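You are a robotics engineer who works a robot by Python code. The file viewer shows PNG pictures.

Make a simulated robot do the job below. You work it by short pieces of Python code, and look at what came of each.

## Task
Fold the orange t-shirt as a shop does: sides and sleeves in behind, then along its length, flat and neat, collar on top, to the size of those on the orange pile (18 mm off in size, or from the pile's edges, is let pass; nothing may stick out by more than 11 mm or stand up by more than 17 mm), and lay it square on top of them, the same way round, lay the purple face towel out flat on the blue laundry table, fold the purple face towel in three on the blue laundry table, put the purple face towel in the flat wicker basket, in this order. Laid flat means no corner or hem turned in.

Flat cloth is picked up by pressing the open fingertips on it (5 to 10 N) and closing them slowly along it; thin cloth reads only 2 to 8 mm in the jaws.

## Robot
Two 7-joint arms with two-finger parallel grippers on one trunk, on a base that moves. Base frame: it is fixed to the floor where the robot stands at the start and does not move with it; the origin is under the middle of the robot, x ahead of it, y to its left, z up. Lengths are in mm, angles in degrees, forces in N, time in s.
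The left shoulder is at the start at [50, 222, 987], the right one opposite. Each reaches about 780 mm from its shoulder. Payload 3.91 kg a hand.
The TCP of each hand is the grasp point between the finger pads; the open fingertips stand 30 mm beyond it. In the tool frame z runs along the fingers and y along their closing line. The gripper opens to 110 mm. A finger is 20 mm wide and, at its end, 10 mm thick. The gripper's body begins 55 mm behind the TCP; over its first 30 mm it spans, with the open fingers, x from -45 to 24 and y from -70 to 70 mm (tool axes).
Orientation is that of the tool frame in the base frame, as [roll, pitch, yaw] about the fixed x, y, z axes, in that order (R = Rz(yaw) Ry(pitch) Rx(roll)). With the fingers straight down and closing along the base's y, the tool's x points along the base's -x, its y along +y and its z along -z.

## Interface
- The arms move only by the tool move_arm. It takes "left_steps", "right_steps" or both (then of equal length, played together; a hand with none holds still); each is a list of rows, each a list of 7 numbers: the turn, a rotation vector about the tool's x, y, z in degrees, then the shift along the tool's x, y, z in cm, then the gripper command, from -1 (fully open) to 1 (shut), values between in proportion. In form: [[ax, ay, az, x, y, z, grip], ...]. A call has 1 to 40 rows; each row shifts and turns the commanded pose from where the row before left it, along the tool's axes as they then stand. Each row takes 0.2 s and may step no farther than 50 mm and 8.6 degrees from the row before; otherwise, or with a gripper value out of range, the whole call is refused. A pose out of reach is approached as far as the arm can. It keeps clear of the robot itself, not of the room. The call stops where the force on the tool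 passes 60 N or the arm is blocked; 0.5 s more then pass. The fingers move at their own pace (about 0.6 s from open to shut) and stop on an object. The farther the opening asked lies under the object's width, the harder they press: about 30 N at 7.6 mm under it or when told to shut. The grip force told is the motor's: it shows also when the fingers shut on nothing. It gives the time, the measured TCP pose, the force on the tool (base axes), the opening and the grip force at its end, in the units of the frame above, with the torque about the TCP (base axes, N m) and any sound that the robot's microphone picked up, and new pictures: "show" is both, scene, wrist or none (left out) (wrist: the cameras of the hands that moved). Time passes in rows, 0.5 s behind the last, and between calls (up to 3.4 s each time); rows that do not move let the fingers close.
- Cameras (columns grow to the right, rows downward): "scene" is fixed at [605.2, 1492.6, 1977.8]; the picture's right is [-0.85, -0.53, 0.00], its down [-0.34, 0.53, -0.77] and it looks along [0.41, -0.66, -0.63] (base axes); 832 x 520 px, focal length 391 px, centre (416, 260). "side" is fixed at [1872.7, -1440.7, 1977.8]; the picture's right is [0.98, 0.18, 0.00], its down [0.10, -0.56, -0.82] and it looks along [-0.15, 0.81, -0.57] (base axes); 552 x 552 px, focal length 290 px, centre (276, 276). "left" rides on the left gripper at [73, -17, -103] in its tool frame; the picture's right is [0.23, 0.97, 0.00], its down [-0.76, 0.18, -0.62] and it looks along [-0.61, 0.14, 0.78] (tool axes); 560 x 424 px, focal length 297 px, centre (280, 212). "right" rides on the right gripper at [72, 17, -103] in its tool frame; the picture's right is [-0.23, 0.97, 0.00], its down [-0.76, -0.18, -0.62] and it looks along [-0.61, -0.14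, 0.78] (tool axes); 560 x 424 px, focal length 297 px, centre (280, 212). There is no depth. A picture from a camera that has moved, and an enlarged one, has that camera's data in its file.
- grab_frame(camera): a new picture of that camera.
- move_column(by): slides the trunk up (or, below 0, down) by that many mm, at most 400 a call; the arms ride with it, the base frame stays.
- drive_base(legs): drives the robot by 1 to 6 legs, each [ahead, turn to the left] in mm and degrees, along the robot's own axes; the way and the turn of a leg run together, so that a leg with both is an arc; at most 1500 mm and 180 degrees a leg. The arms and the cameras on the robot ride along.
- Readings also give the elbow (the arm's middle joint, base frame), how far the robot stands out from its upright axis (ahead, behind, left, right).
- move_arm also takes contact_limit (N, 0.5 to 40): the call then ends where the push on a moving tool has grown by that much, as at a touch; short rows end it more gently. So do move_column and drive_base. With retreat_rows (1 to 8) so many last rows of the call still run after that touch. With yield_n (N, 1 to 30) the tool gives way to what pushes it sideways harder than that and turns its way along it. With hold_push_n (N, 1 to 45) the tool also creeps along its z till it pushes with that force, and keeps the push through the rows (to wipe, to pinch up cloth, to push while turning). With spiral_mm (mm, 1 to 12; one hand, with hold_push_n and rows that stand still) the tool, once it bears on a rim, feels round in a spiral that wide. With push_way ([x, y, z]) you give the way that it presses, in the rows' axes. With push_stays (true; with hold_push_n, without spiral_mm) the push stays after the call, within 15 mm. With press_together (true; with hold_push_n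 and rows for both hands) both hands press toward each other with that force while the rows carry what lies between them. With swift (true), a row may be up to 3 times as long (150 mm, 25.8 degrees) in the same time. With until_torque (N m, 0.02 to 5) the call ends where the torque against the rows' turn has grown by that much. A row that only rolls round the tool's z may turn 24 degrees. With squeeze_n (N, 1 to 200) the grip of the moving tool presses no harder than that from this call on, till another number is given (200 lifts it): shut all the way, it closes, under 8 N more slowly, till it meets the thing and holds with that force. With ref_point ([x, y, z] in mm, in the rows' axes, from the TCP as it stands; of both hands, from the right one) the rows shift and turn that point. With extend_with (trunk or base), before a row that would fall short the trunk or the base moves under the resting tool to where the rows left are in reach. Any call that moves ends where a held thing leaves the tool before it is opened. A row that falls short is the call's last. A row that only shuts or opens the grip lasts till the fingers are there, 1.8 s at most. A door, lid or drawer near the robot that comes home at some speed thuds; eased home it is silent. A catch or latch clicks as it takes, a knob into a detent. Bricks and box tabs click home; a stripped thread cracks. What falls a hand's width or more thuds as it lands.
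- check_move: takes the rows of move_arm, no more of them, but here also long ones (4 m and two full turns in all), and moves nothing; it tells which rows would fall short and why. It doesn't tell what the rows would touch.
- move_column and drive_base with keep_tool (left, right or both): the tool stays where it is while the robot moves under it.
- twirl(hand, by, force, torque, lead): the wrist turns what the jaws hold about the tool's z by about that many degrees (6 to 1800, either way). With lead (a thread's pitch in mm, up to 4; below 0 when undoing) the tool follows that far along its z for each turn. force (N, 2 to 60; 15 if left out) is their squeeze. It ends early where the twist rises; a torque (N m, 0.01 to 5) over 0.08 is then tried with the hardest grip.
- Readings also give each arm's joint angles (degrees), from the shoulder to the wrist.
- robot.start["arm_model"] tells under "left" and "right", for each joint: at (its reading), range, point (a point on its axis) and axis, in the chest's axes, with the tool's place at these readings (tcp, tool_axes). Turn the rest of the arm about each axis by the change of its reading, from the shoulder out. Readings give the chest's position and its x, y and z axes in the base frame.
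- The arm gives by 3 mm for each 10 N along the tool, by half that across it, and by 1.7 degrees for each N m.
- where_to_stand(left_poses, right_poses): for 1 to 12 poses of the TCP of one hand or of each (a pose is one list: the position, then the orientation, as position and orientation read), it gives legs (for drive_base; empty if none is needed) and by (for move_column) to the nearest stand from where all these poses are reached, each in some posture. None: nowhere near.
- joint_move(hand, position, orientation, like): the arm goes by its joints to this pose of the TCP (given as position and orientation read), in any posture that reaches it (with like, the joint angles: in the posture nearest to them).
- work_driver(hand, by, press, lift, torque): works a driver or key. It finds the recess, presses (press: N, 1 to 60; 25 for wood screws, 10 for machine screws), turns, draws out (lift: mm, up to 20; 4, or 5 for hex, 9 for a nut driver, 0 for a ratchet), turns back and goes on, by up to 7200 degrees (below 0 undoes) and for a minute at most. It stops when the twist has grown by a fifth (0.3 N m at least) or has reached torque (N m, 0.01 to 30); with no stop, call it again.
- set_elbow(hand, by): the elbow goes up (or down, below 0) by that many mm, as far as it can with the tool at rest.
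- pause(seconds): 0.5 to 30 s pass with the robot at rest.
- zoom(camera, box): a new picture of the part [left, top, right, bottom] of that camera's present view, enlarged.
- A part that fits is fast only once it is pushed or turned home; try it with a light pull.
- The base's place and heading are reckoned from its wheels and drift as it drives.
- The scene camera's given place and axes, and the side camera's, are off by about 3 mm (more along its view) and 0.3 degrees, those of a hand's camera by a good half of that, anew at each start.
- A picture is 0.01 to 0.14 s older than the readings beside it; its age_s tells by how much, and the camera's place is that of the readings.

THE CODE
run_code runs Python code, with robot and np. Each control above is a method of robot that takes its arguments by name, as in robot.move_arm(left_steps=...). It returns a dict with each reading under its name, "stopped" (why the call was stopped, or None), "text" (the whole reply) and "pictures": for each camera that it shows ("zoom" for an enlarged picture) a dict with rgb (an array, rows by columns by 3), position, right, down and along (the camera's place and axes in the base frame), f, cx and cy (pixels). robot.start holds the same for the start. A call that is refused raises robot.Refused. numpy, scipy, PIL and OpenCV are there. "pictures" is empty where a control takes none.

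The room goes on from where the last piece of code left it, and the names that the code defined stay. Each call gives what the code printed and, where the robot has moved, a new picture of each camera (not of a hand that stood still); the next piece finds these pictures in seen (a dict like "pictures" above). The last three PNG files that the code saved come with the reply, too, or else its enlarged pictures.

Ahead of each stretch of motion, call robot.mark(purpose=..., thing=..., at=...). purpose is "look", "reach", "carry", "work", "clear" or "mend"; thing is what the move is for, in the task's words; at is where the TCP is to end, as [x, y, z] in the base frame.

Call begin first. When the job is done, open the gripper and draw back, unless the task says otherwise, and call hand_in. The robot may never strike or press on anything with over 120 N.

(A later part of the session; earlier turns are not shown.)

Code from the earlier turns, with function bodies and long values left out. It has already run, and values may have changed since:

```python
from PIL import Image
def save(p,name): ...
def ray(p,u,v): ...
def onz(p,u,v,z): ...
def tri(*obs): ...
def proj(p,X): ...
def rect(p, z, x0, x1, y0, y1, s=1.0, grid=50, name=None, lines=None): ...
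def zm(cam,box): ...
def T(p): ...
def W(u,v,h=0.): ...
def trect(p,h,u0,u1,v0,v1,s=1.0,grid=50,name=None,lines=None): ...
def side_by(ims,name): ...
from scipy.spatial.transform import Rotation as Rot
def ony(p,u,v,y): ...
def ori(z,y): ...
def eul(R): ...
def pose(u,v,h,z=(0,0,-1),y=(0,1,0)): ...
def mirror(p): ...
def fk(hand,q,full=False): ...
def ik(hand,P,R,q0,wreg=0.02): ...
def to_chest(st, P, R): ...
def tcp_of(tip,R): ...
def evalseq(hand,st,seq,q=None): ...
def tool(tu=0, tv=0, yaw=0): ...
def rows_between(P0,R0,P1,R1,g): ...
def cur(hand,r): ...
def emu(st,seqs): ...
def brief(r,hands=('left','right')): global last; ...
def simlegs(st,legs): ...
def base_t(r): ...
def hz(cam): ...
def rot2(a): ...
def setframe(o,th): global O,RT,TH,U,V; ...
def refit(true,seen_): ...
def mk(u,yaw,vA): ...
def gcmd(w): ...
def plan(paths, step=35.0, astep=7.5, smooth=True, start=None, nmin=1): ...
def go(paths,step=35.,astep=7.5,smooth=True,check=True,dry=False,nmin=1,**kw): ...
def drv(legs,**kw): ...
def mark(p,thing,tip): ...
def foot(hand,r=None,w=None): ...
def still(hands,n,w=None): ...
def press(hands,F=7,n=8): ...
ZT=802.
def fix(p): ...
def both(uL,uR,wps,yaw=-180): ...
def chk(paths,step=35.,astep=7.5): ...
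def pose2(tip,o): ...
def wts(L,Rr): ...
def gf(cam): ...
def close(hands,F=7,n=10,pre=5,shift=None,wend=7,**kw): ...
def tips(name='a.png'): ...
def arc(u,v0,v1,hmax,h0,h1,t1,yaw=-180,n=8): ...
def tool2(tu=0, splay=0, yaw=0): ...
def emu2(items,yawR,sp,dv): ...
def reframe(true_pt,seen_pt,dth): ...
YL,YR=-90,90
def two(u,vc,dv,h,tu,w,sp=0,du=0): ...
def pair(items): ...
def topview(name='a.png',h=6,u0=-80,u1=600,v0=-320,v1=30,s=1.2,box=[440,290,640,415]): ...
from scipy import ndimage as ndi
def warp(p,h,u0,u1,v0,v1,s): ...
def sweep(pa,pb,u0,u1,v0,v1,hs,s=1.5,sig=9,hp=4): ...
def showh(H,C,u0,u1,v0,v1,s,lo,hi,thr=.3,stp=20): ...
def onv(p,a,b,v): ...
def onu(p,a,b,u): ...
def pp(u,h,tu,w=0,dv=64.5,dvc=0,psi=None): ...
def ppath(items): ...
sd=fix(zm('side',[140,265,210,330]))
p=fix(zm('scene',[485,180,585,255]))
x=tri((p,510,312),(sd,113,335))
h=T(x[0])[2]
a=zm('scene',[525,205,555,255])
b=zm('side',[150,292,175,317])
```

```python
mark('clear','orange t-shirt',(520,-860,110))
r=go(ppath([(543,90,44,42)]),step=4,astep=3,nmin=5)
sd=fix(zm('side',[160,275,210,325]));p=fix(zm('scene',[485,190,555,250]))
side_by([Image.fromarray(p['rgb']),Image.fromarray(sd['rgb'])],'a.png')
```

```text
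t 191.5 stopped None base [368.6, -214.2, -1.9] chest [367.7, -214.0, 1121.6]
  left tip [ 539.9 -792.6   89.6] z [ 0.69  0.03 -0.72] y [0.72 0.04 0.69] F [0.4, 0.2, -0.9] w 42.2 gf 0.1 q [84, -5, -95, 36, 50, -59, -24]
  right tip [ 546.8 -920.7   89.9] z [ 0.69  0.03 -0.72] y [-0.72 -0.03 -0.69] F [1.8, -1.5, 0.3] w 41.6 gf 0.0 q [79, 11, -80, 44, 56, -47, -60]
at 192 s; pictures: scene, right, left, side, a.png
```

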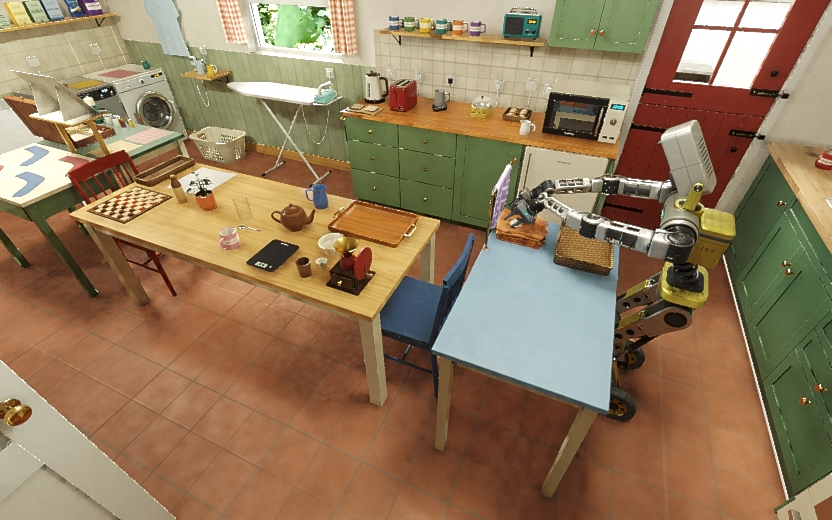

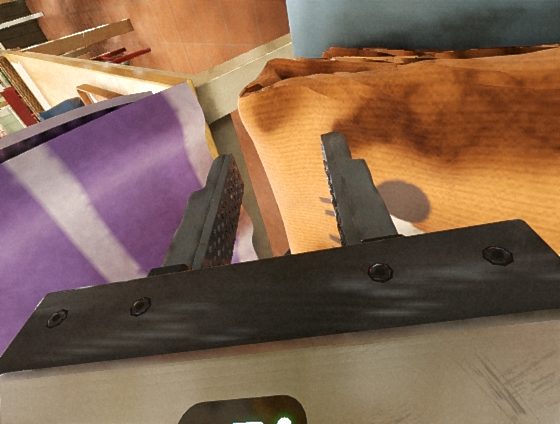

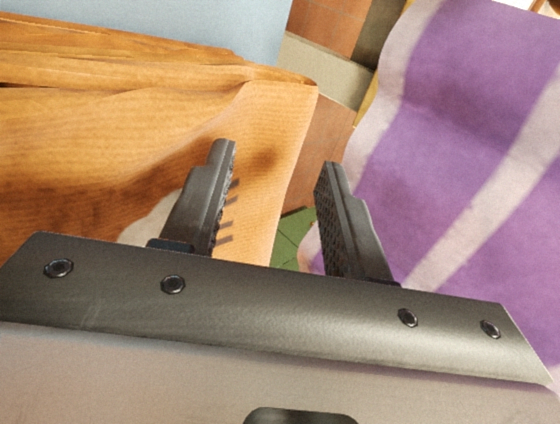

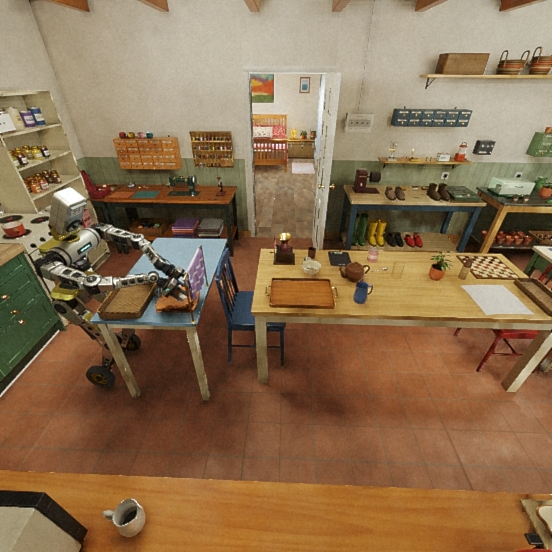

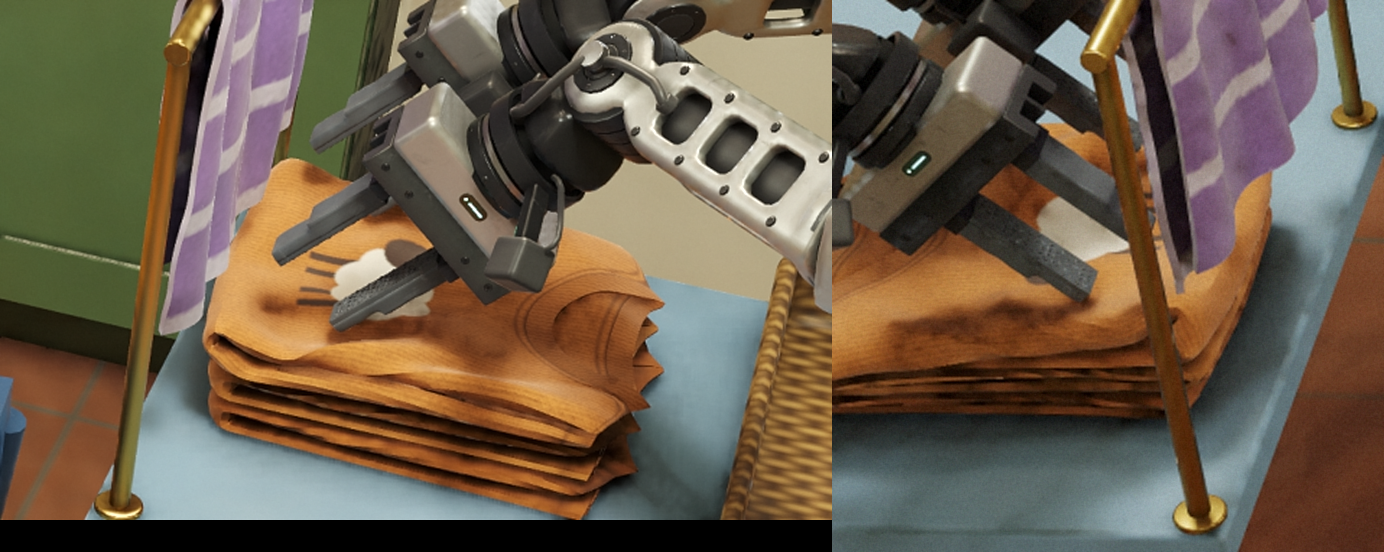

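```python
r=go(ppath([(520,125,42,42),(455,200,28,42,75)]),step=25,astep=5)
sd=fix(zm('side',[150,275,210,325]));p=fix(zm('scene',[485,200,560,255]))
side_by([Image.fromarray(p['rgb']),Image.fromarray(sd['rgb'])],'a.png')
L=gf('left');Rr=gf('right')
side_by([trect(L,55,310,620,-1010,-720,2.2),trect(Rr,55,310,620,-1010,-720,2.2)],'b.png')
```

```text
t 193.5 stopped None base [368.6, -214.2, -1.9] chest [367.8, -214.0, 1120.4]
  left tip [ 451.2 -785.4  200.4] z [ 0.48  0.02 -0.88] y [0.88 0.04 0.48] F [0.7, 0.0, -0.2] w 42.2 gf 0.0 q [97, 5, -86, 59, 68, -85, -26]
  right tip [ 458.5 -935.4  200.7] z [ 0.47  0.02 -0.88] y [-0.88 -0.04 -0.47] F [2.2, -1.5, 1.2] w 41.6 gf 0.1 q [92, 21, -78, 63, 71, -79, -59]
at 194 s; pictures: scene, right, left, side, a.png, b.png
```

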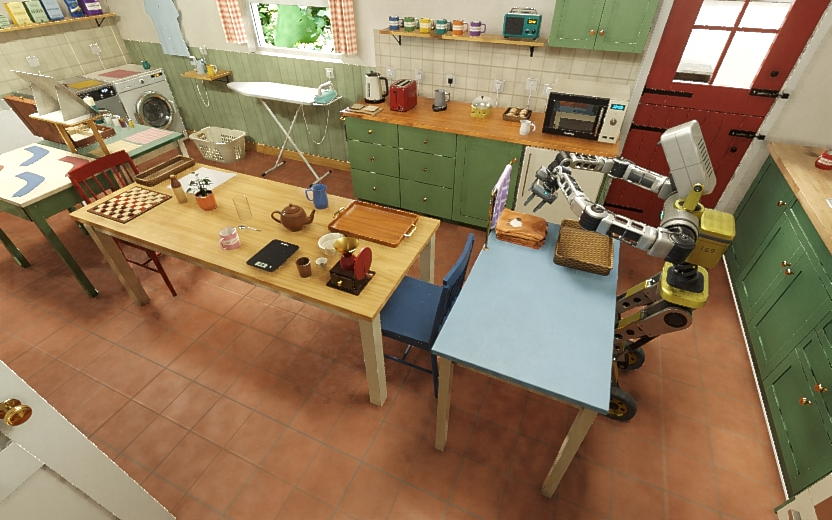

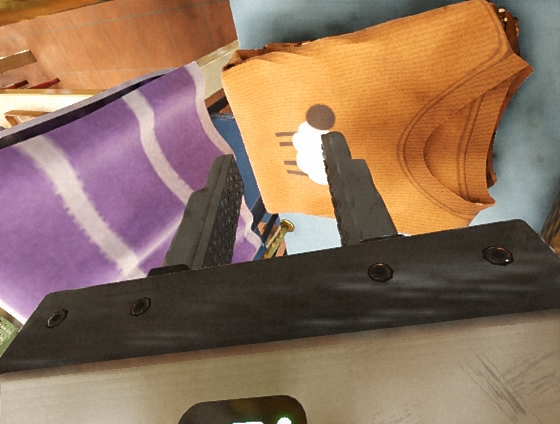

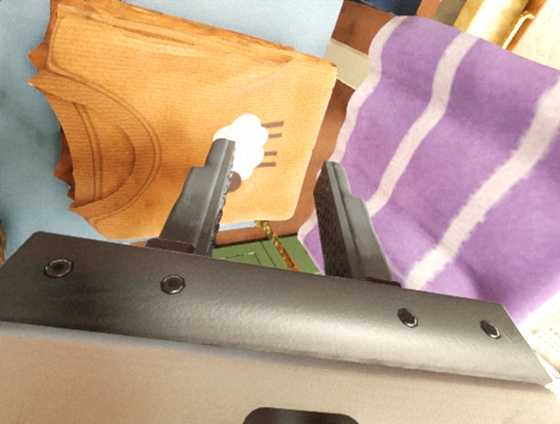

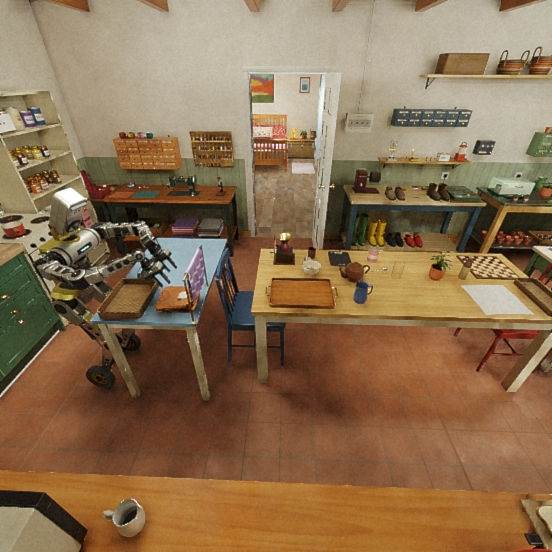

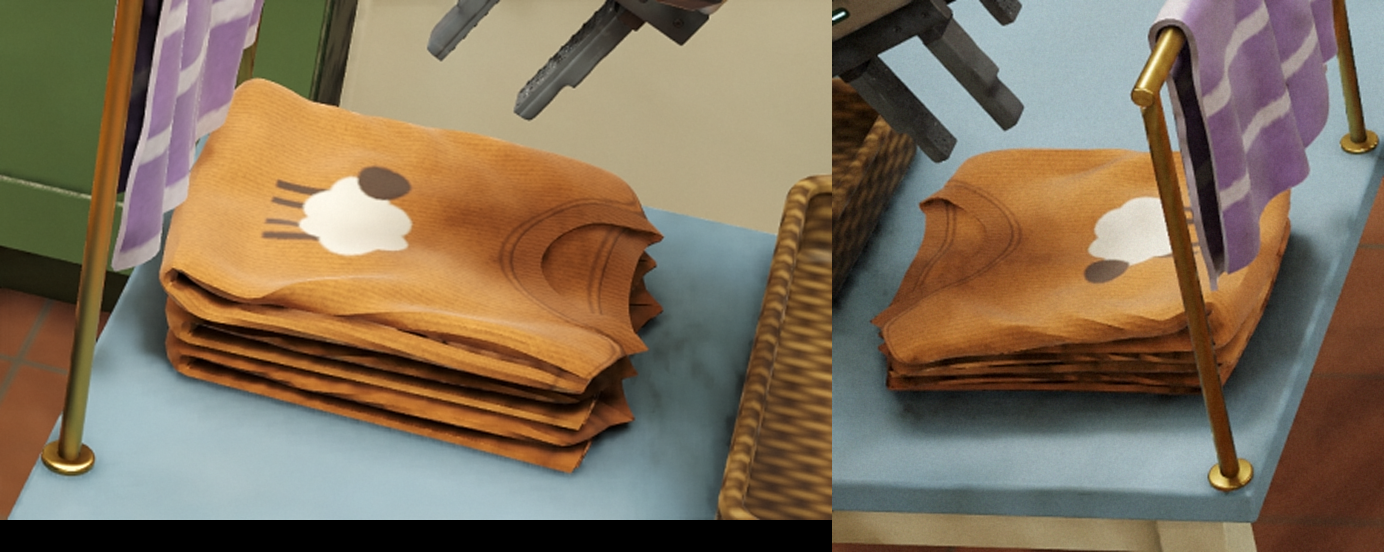

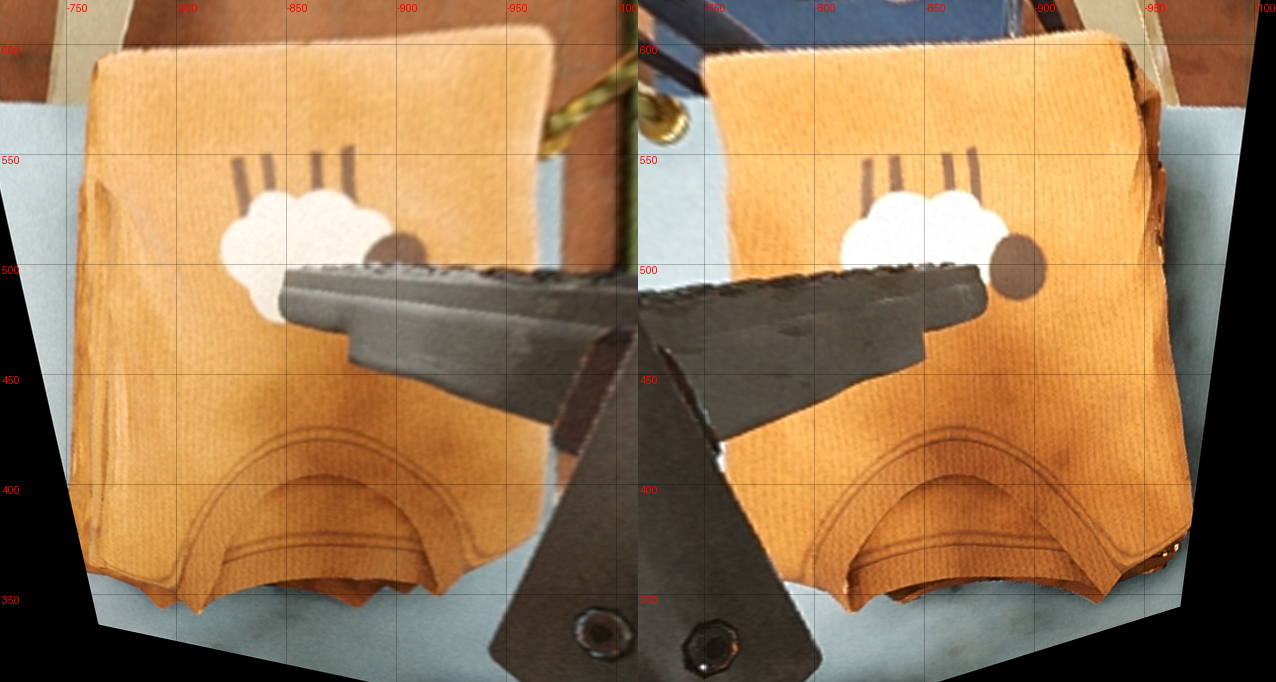

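```python
for n,obs in [('farR',[(L,291,217),(Rr,223,71),(p,250,80)]),('farL',[(L,336,65),(Rr,267,211)]),('head',[(Rr,320.5,117),(p,385,184),(sd,274,271)]),('tipL',[(L,30,82),(Rr,495,201),(p,648,348)]),('tipR',[(L,69,208),(Rr,533,68),(p,663,236)]),('leg1',[(L,283,123),(Rr,287,171),(p,263,236)]),('leg4',[(L,275,164),(Rr,276,135),(p,277,184)])]:
    x=tri(*obs);print(n,T(x[0]),x[1]);x=tri(*obs[:2]);print('   ',T(x[0]),x[1])
La=zm('left',[20,0,350,250]);Ra=zm('right',[210,0,540,250])
H,C=sweep(La,Ra,330,610,-990,-740,np.arange(35,90,.5),s=2,sig=10,hp=5)
showh(H,C,330,610,-990,-740,2,35,85,.2).save('a.png')
side_by([Image.fromarray(La['rgb']),Image.fromarray(Ra['rgb'])],'b.png')
```

```text
farR [ 582.  -945.4   77.9] [2.5, 1.5, 1.3]
    [ 584.  -945.6   76.1] [1.7, 1.7]
farL [ 585.5 -761.4   62.8] [1.6, 1.6]
    [ 585.5 -761.4   62.8] [1.6, 1.6]
head [ 493.6 -896.9   62.1] [1.2, 1.5, 0.5]
    [ 493.3 -896.9   62.6] [1.3, 1.3]
tipL [ 339.5 -814.1   49.4] [2.7, 2.1, 3.7]
    [ 340.6 -812.9   45.6] [0.1, 0.1]
tipR [ 346.8 -927.    47.3] [2.8, 1.7, 1.6]
    [ 346.8 -926.8   44.7] [1.9, 1.9]
leg1 [ 544.1 -826.8   58.2] [1.4, 1.8, 2.4]
    [ 546.4 -826.5   56.6] [0.3, 0.3]
leg4 [ 547.4 -874.4   61.3] [0.8, 1.1, 1.3]
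    [ 548.8 -874.4   60.3] [0.2, 0.2]
at 194 s; pictures: a.png, b.png
```

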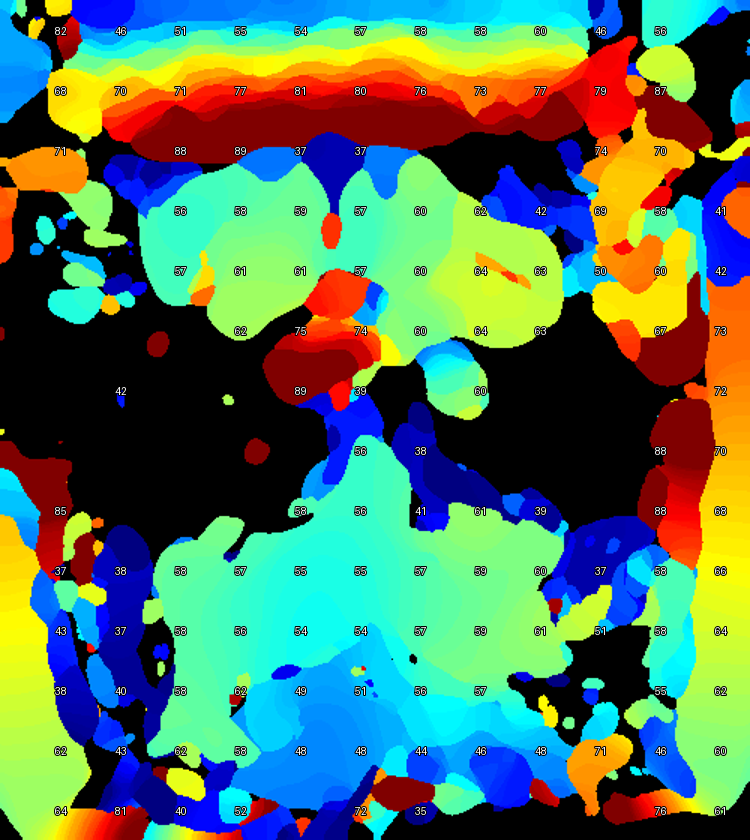

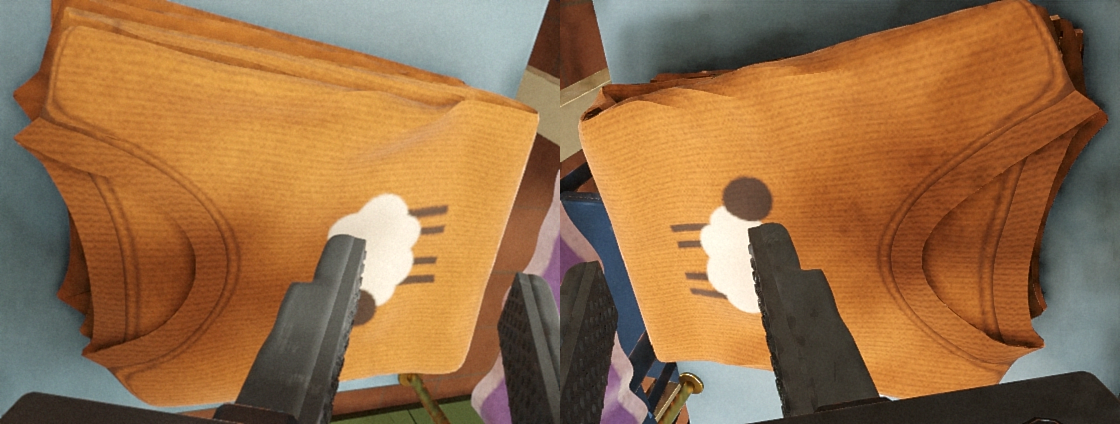

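```python
mark('work','orange t-shirt',(574,-936,52))
Rz=Rot.from_euler('z',0,degrees=True).as_matrix()
r=go(dict(right=[((540,-936,135),tool2(46,0,YR),2),((574,-936,92),tool2(51,0,YR),2)]),step=25,astep=6)
r=go(dict(right=[((576,-936,48),tool2(51,0,YR),2)]),step=6,contact_limit=8)
r=robot.pause(seconds=1.0);brief(r,('right',))
sd=fix(zm('side',[150,275,210,325]));p=fix(zm('scene',[485,200,560,255]))
side_by([Image.fromarray(p['rgb']),Image.fromarray(sd['rgb'])],'a.png')
r=go(dict(right=[((572,-936,85),tool2(51,0,YR),2),((500,-936,160),tool2(45,0,YR),30)]),step=20,astep=6)
sd=fix(zm('side',[150,275,210,325]));p=fix(zm('scene',[485,200,560,255]))
side_by([Image.fromarray(p['rgb']),Image.fromarray(sd['rgb'])],'b.png')
```

```text
t 195.4 stopped None base [368.6, -214.2, -1.9] chest [367.6, -214.1, 1120.4]
  right tip [ 574.  -936.4   91.8] z [ 0.78 -0.   -0.63] y [-0.63 -0.   -0.78] F [0.3, -1.9, 1.5] w 0.0 gf 22.9 q [78, 8, -80, 36, 51, -38, -57]
t 197.9 stopped stopped in row 8 (right hand): the force on the tool changed by as much as was asked; the commanded pose now lies on the row's line, as far along as the tool got base [368.6, -214.2, -1.9] chest [367.1, -213.9, 1120.3]
  right tip [ 576.3 -935.7   55.7] z [ 0.78 -0.   -0.62] y [-0.62 -0.   -0.78] F [0.6, -1.2, 5.4] w 0.0 gf 22.3 q [75, 4, -80, 28, 51, -33, -60]
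t 199.1 stopped None base [368.6, -214.2, -1.9] chest [367.3, -214.0, 1120.4]
  right tip [ 576.4 -935.6   55.7] z [ 0.78 -0.   -0.62] y [-0.62 -0.   -0.78] F [1.3, -1.9, 5.0] w 0.0 gf 22.8 q [75, 4, -80, 28, 51, -33, -60]
t 200.9 stopped None base [368.6, -214.2, -1.9] chest [367.8, -213.9, 1120.5]
  right tip [ 499.8 -936.1  158.5] z [ 0.7  -0.   -0.71] y [-0.71  0.   -0.7 ] F [0.4, -0.5, -0.4] w 30.0 gf 0.1 q [83, 24, -79, 69, 52, -61, -47]
at 201 s; pictures: scene, right, side, a.png, b.png
```

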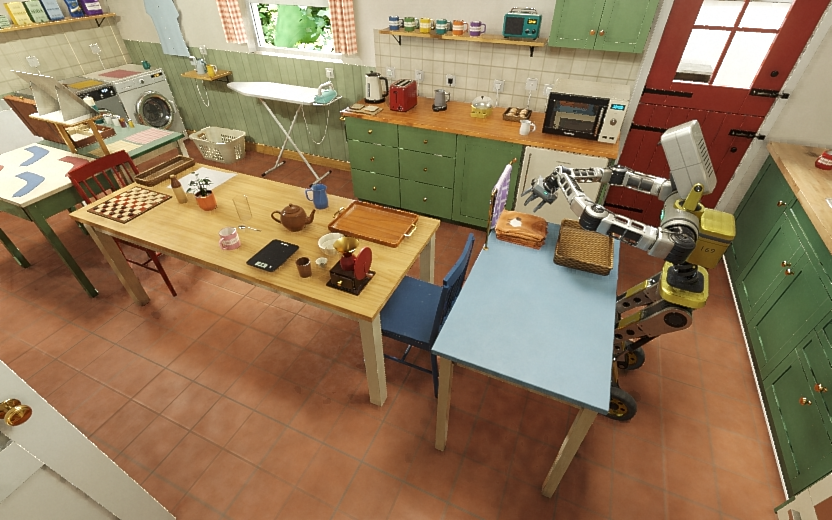

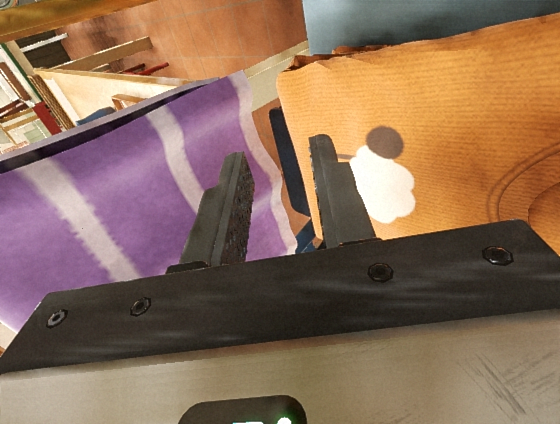

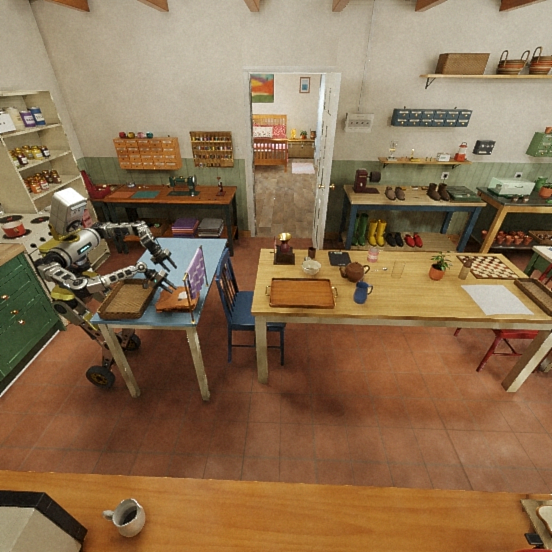

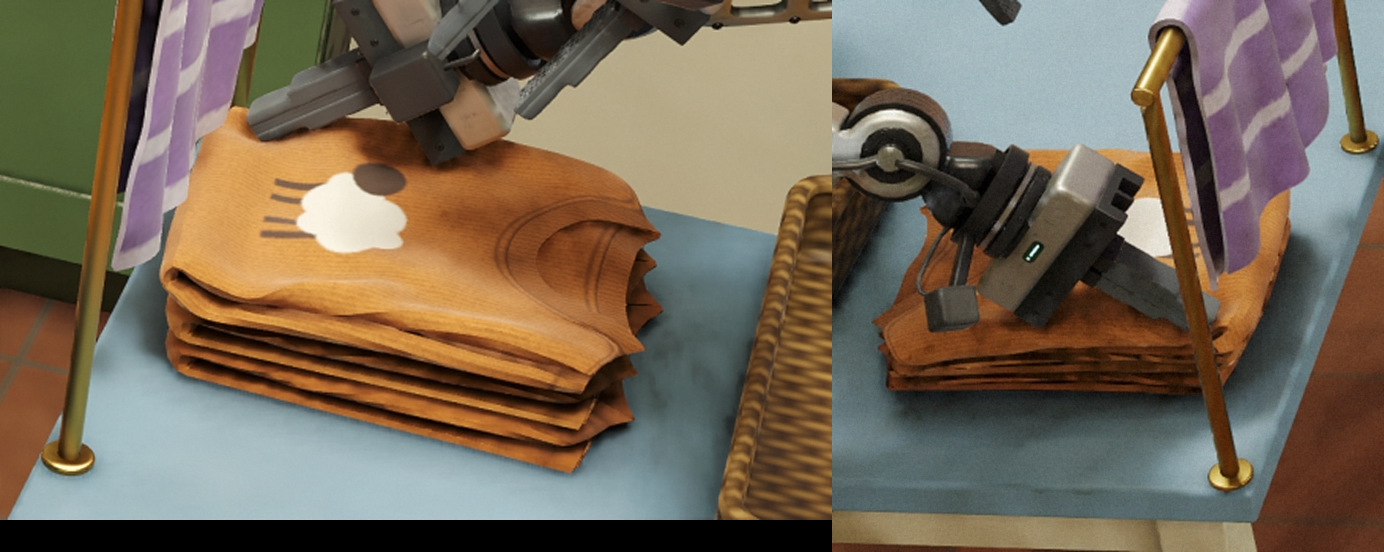

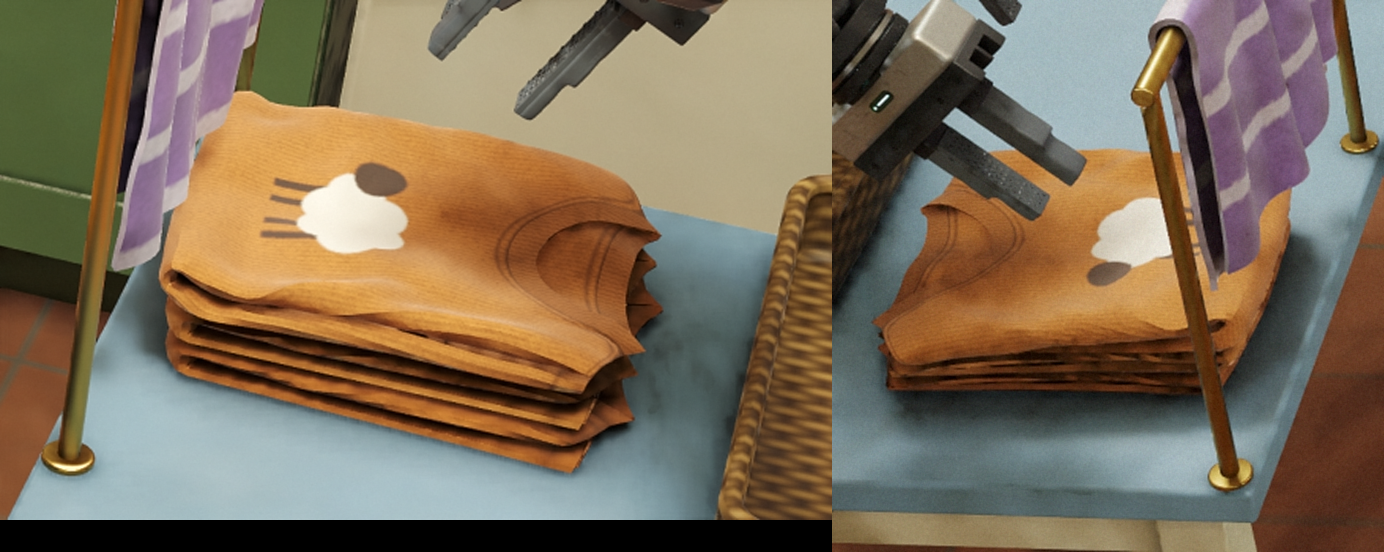

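```python
L=gf('left');Rr=gf('right')
La=zm('left',[200,30,360,250]);Ra=zm('right',[250,10,410,130])
side_by([Image.fromarray(La['rgb']),Image.fromarray(Ra['rgb'])],'a.png')
a=fix(zm('scene',[494,205,524,240]));b=fix(zm('side',[175,292,200,317]))
side_by([Image.fromarray(a['rgb']),Image.fromarray(b['rgb'])],'b.png')
x=tri((Rr,279,74),(p,240,92));print(T(x[0]),x[1])
```

```text
[ 585.4 -948.1   67.5] [0.2, 0.2]
at 201 s; pictures: a.png, b.png
```

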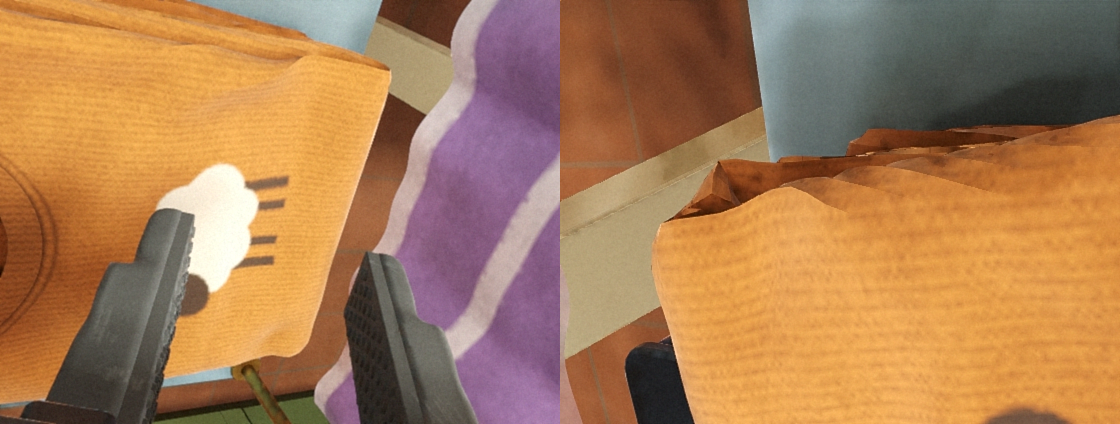

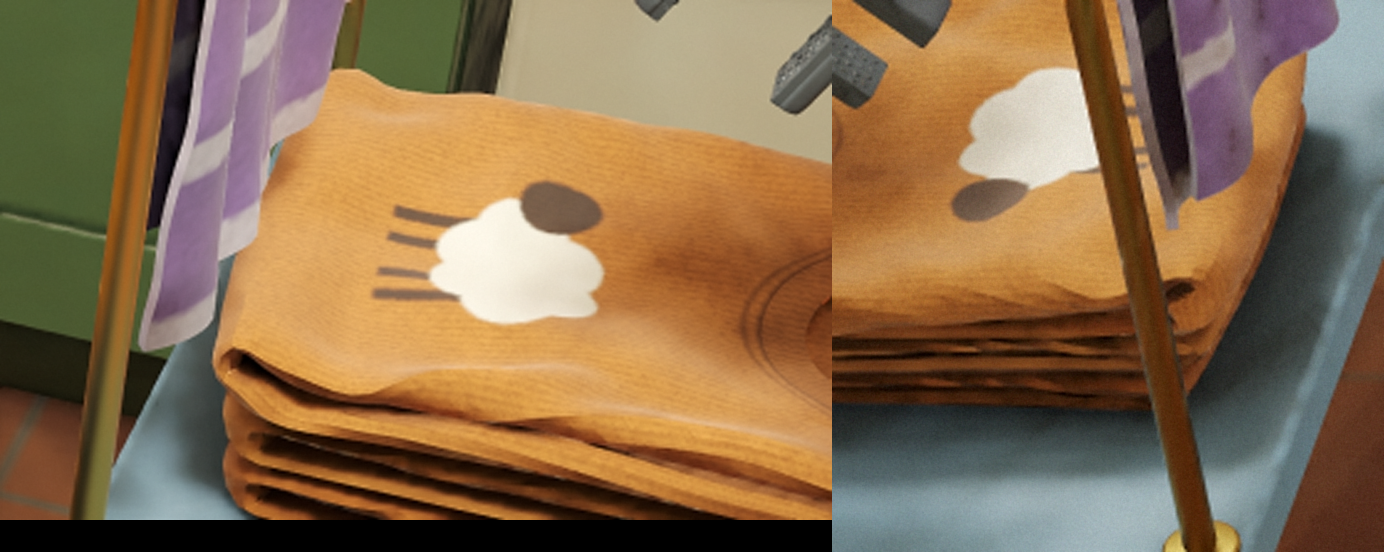

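```python
La=zm('left',[100,0,350,250]);Ra=zm('right',[260,20,540,250])
def sweep2(pa,pb,u0,u1,v0,v1,hs,du,s=2.5,sig=12,hp=3):
    sc=[]
    for h in hs:
        A=np.log(warp(pa,h,u0,u1,v0,v1,s)[...,:2].mean(-1)+10);Bm=np.log(warp(pb,h,u0+du,u1+du,v0,v1,s)[...,:2].mean(-1)+10)
        A=ndi.gaussian_filter(A,1);Bm=ndi.gaussian_filter(Bm,1)
        A=np.clip(A-ndi.gaussian_filter1d(A,hp*2,axis=0),-.03,.03);Bm=np.clip(Bm-ndi.gaussian_filter1d(Bm,hp*2,axis=0),-.03,.03)
        A-=ndi.gaussian_filter1d(A,hp*2,axis=1);Bm-=ndi.gaussian_filter1d(Bm,hp*2,axis=1)
        g=lambda x:ndi.gaussian_filter(x,sig)
        sc.append(g(A*Bm)/np.sqrt(g(A*A)*g(Bm*Bm)+1e-10))
    sc=np.array(sc);return np.array(hs)[sc.argmax(0)],sc.max(0)
best=None
for du in(-2,-1,0,1,2):
    H,C=sweep2(La,Ra,420,600,-970,-750,np.arange(50,80,.5),du)
    print(du,C.mean().round(3),(C>.3).mean().round(3))
    if best is None or C.mean()>best[0]: best=(C.mean(),H,C)
side_by([showh(best[1],best[2],420,600,-970,-750,2.5,50,80,.2,15),trect(La,62,420,600,-970,-750,3)],'a.png')
```

```text
-2 0.172 0.074
-1 0.185 0.117
0 0.175 0.092
1 0.165 0.053
2 0.168 0.046
at 201 s; pictures: a.png
```

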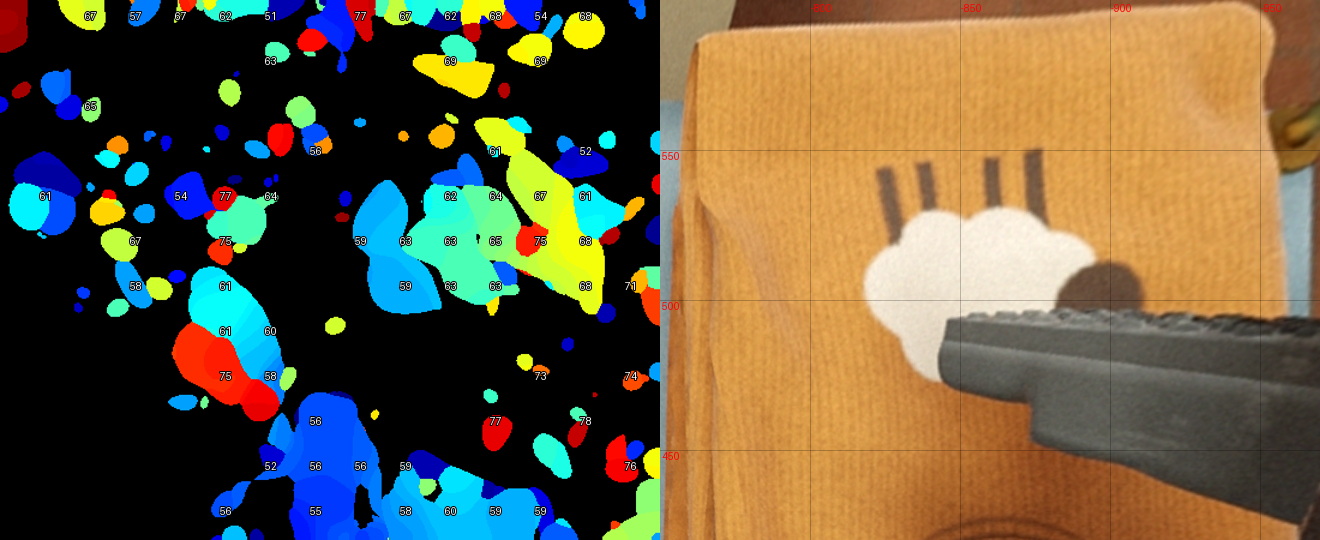

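```python
p0=p;sd0=sd
mark('work','orange t-shirt',(520,-860,55))
def pat2(ul,vl,ur,vr,t): return dict(left=[((ul,vl,h),tool2(t,0,YL),2) for h in hs_],right=[((ur,vr,h),tool2(t,0,YR),2) for h in hs_])
hs_=[90];r=go(pat2(513,-788,532,-930,40),step=25,astep=6)
hs_=[53];r=go(pat2(513,-788,532,-930,40),step=6,contact_limit=10)
r=robot.pause(seconds=0.8);brief(r)
r=go(dict(left=[((510,-788,90),tool2(40,0,YL),2),((470,-785,170),tool2(40,0,YL),40)],right=[((528,-930,90),tool2(40,0,YR),2),((478,-935,170),tool2(40,0,YR),40)]),step=22)
sd=fix(zm('side',[150,275,210,325]));p=fix(zm('scene',[485,200,560,255]))
side_by([Image.fromarray(p['rgb']),Image.fromarray(sd['rgb'])],'b.png')
```

```text
t 202.5 stopped None base [368.6, -214.2, -1.9] chest [367.6, -214.0, 1120.6]
  left tip [ 513.1 -788.2   89.8] z [ 0.64  0.01 -0.77] y [ 0.77 -0.    0.64] F [0.1, 0.1, -0.1] w 0.0 gf 23.3 q [84, 2, -93, 49, 51, -64, -24]
  right tip [ 532.3 -929.6   89.8] z [ 0.64 -0.   -0.77] y [-0.77 -0.   -0.64] F [0.6, 0.0, 0.8] w 0.0 gf 23.6 q [79, 12, -79, 47, 56, -54, -58]
t 205.0 stopped None base [368.6, -214.2, -1.9] chest [367.2, -214.0, 1121.1]
  left tip [ 513.  -788.2   53.8] z [ 0.65 -0.   -0.76] y [0.76 0.   0.65] F [-0.3, 0.4, 3.6] w 0.0 gf 22.9 q [81, 1, -96, 47, 50, -60, -22]
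  right tip [ 532.6 -930.1   54.8] z [ 0.65  0.   -0.76] y [-0.76  0.   -0.65] F [2.6, -0.9, 3.4] w 0.0 gf 23.6 q [76, 11, -79, 43, 54, -50, -58]
t 205.8 stopped None base [368.6, -214.2, -1.9] chest [367.1, -214.0, 1121.1]
  left tip [ 512.9 -788.3   53.9] z [ 0.65 -0.   -0.76] y [0.76 0.   0.65] F [-0.1, 0.5, 3.6] w 0.0 gf 23.2 q [81, 1, -96, 47, 50, -60, -22]
  right tip [ 532.6 -930.1   54.8] z [ 0.65  0.   -0.76] y [-0.76  0.   -0.65] F [2.6, -0.9, 3.5] w 0.0 gf 23.6 q [76, 11, -79, 43, 54, -50, -58]
t 207.9 stopped None base [368.6, -214.2, -1.9] chest [367.7, -214.2, 1118.6]
  left tip [ 470.5 -784.9  169.2] z [ 0.65 -0.   -0.76] y [0.76 0.   0.65] F [1.1, 0.7, -0.6] w 40.0 gf 0.0 q [94, 9, -92, 69, 56, -76, -18]
  right tip [ 477.3 -935.6  168.5] z [ 0.64  0.   -0.77] y [-0.77  0.   -0.64] F [1.5, 0.6, 0.1] w 39.6 gf 0.1 q [85, 25, -78, 73, 57, -68, -48]
at 208 s; pictures: scene, right, left, side, b.png
```

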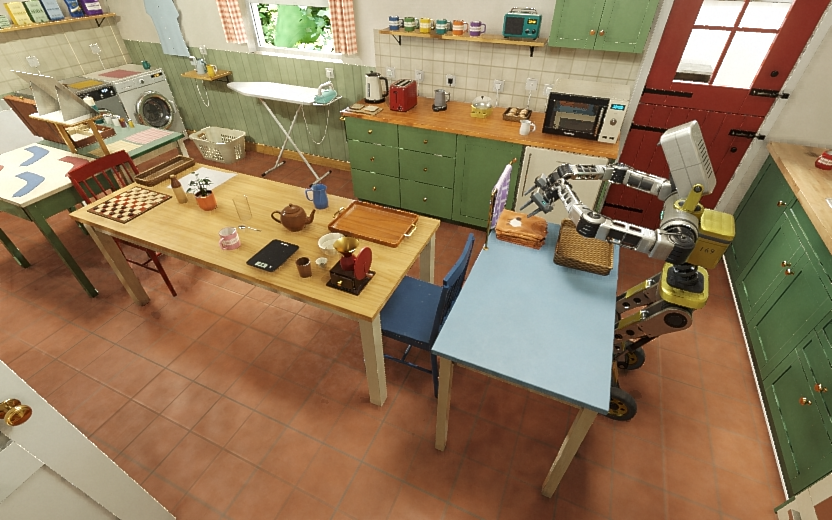

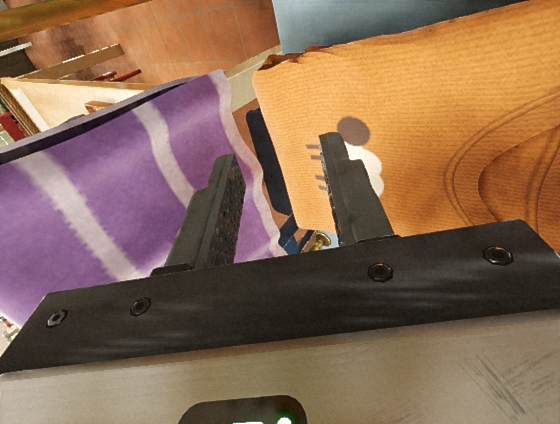

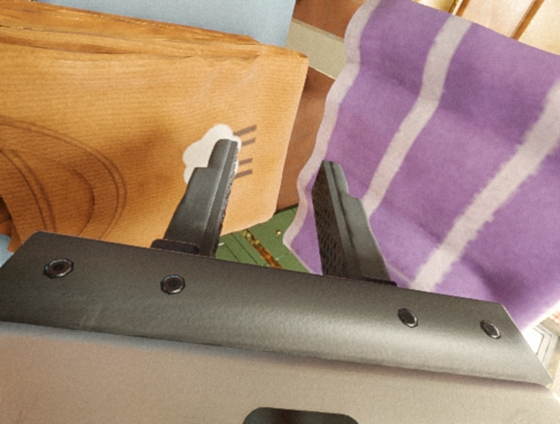

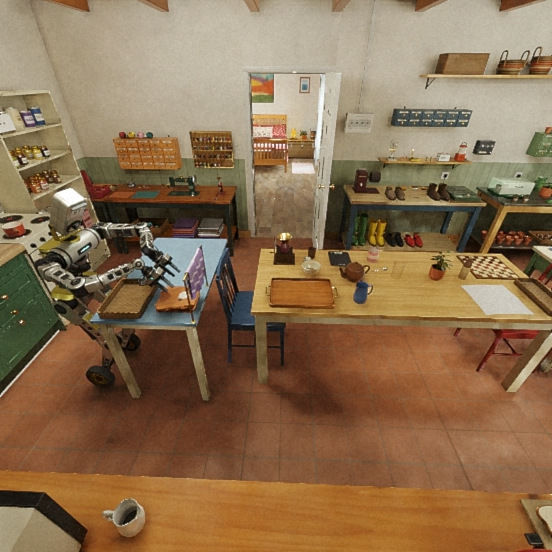

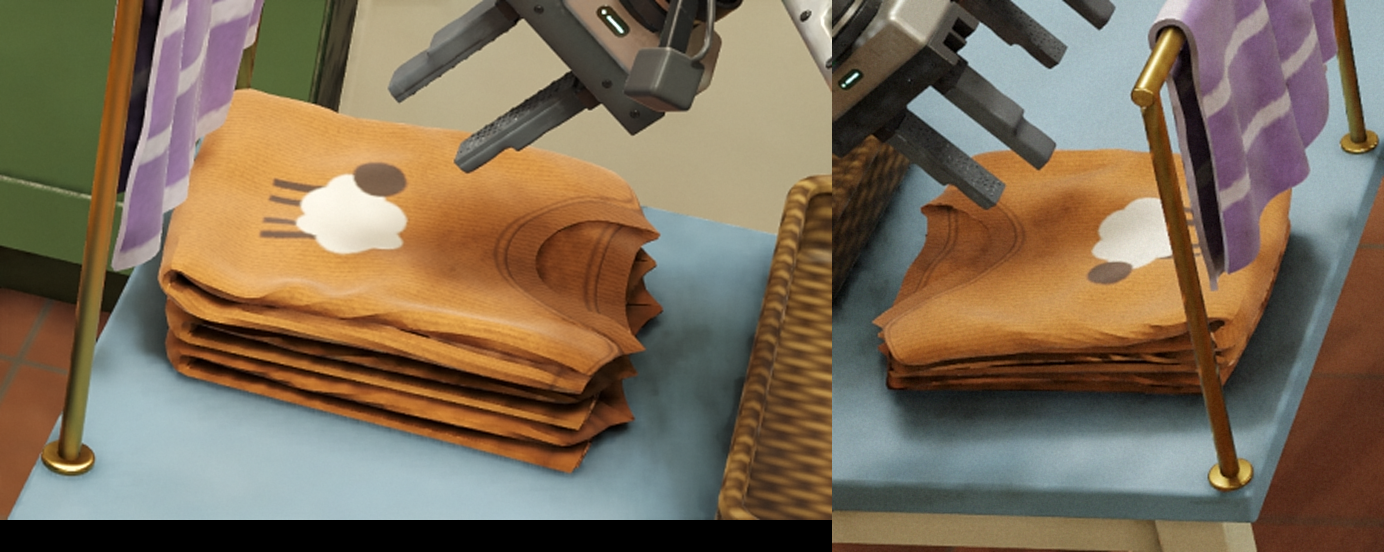

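```python
mark('work','orange t-shirt',(580,-918,52))
r=go(dict(right=[((550,-922,115),tool2(48,0,YR),2),((582,-918,86),tool2(51,0,YR),2)]),step=25,astep=6)
r=go(dict(right=[((583,-918,47),tool2(51,0,YR),2)]),step=6,contact_limit=13)
r=robot.pause(seconds=1.5);brief(r,('right',))
r=go(dict(right=[((578,-920,85),tool2(51,0,YR),2),((490,-936,165),tool2(48,0,YR),40)]),step=20,astep=6)
sd=fix(zm('side',[150,275,210,325]));p=fix(zm('scene',[485,200,560,255]))
side_by([Image.fromarray(p['rgb']),Image.fromarray(sd['rgb'])],'b.png')
Ra=zm('right',[230,10,390,130]);La=zm('left',[190,30,350,250]);side_by([Image.fromarray(La['rgb']),Image.fromarray(Ra['rgb'])],'a.png')
```

```text
t 209.7 stopped None base [368.6, -214.3, -1.9] chest [367.7, -214.2, 1118.6]
  right tip [ 582.4 -917.5   86. ] z [ 0.77 -0.   -0.63] y [-0.63 -0.   -0.77] F [0.9, 1.0, 0.1] w 0.0 gf 23.2 q [78, 1, -77, 26, 52, -37, -62]
t 212.1 stopped stopped in row 7 (right hand): the force on the tool changed by as much as was asked; the commanded pose now lies on the row's line, as far along as the tool got base [368.6, -214.2, -1.9] chest [367.1, -213.9, 1120.3]
  right tip [ 585.  -917.6   56. ] z [ 0.78  0.   -0.62] y [-0.62  0.   -0.78] F [0.7, -0.5, 1.6] w 0.0 gf 23.2 q [76, -6, -77, 11, 58, -29, -71]
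t 213.6 stopped None base [368.6, -214.2, -1.9] chest [367.3, -214.0, 1120.4]
  right tip [ 584.1 -917.7   55.8] z [ 0.78  0.   -0.62] y [-0.62 -0.   -0.78] F [3.3, -1.4, 4.1] w 0.0 gf 23.1 q [76, -4, -78, 15, 57, -30, -68]
t 215.7 stopped None base [368.6, -214.2, -1.9] chest [367.8, -214.0, 1120.4]
  right tip [ 489.7 -936.7  162.9] z [ 0.74 -0.   -0.68] y [-0.68  0.   -0.74] F [1.5, -0.7, 0.1] w 39.6 gf 0.1 q [82, 27, -78, 76, 48, -61, -42]
at 216 s; pictures: scene, right, side, b.png, a.png
```

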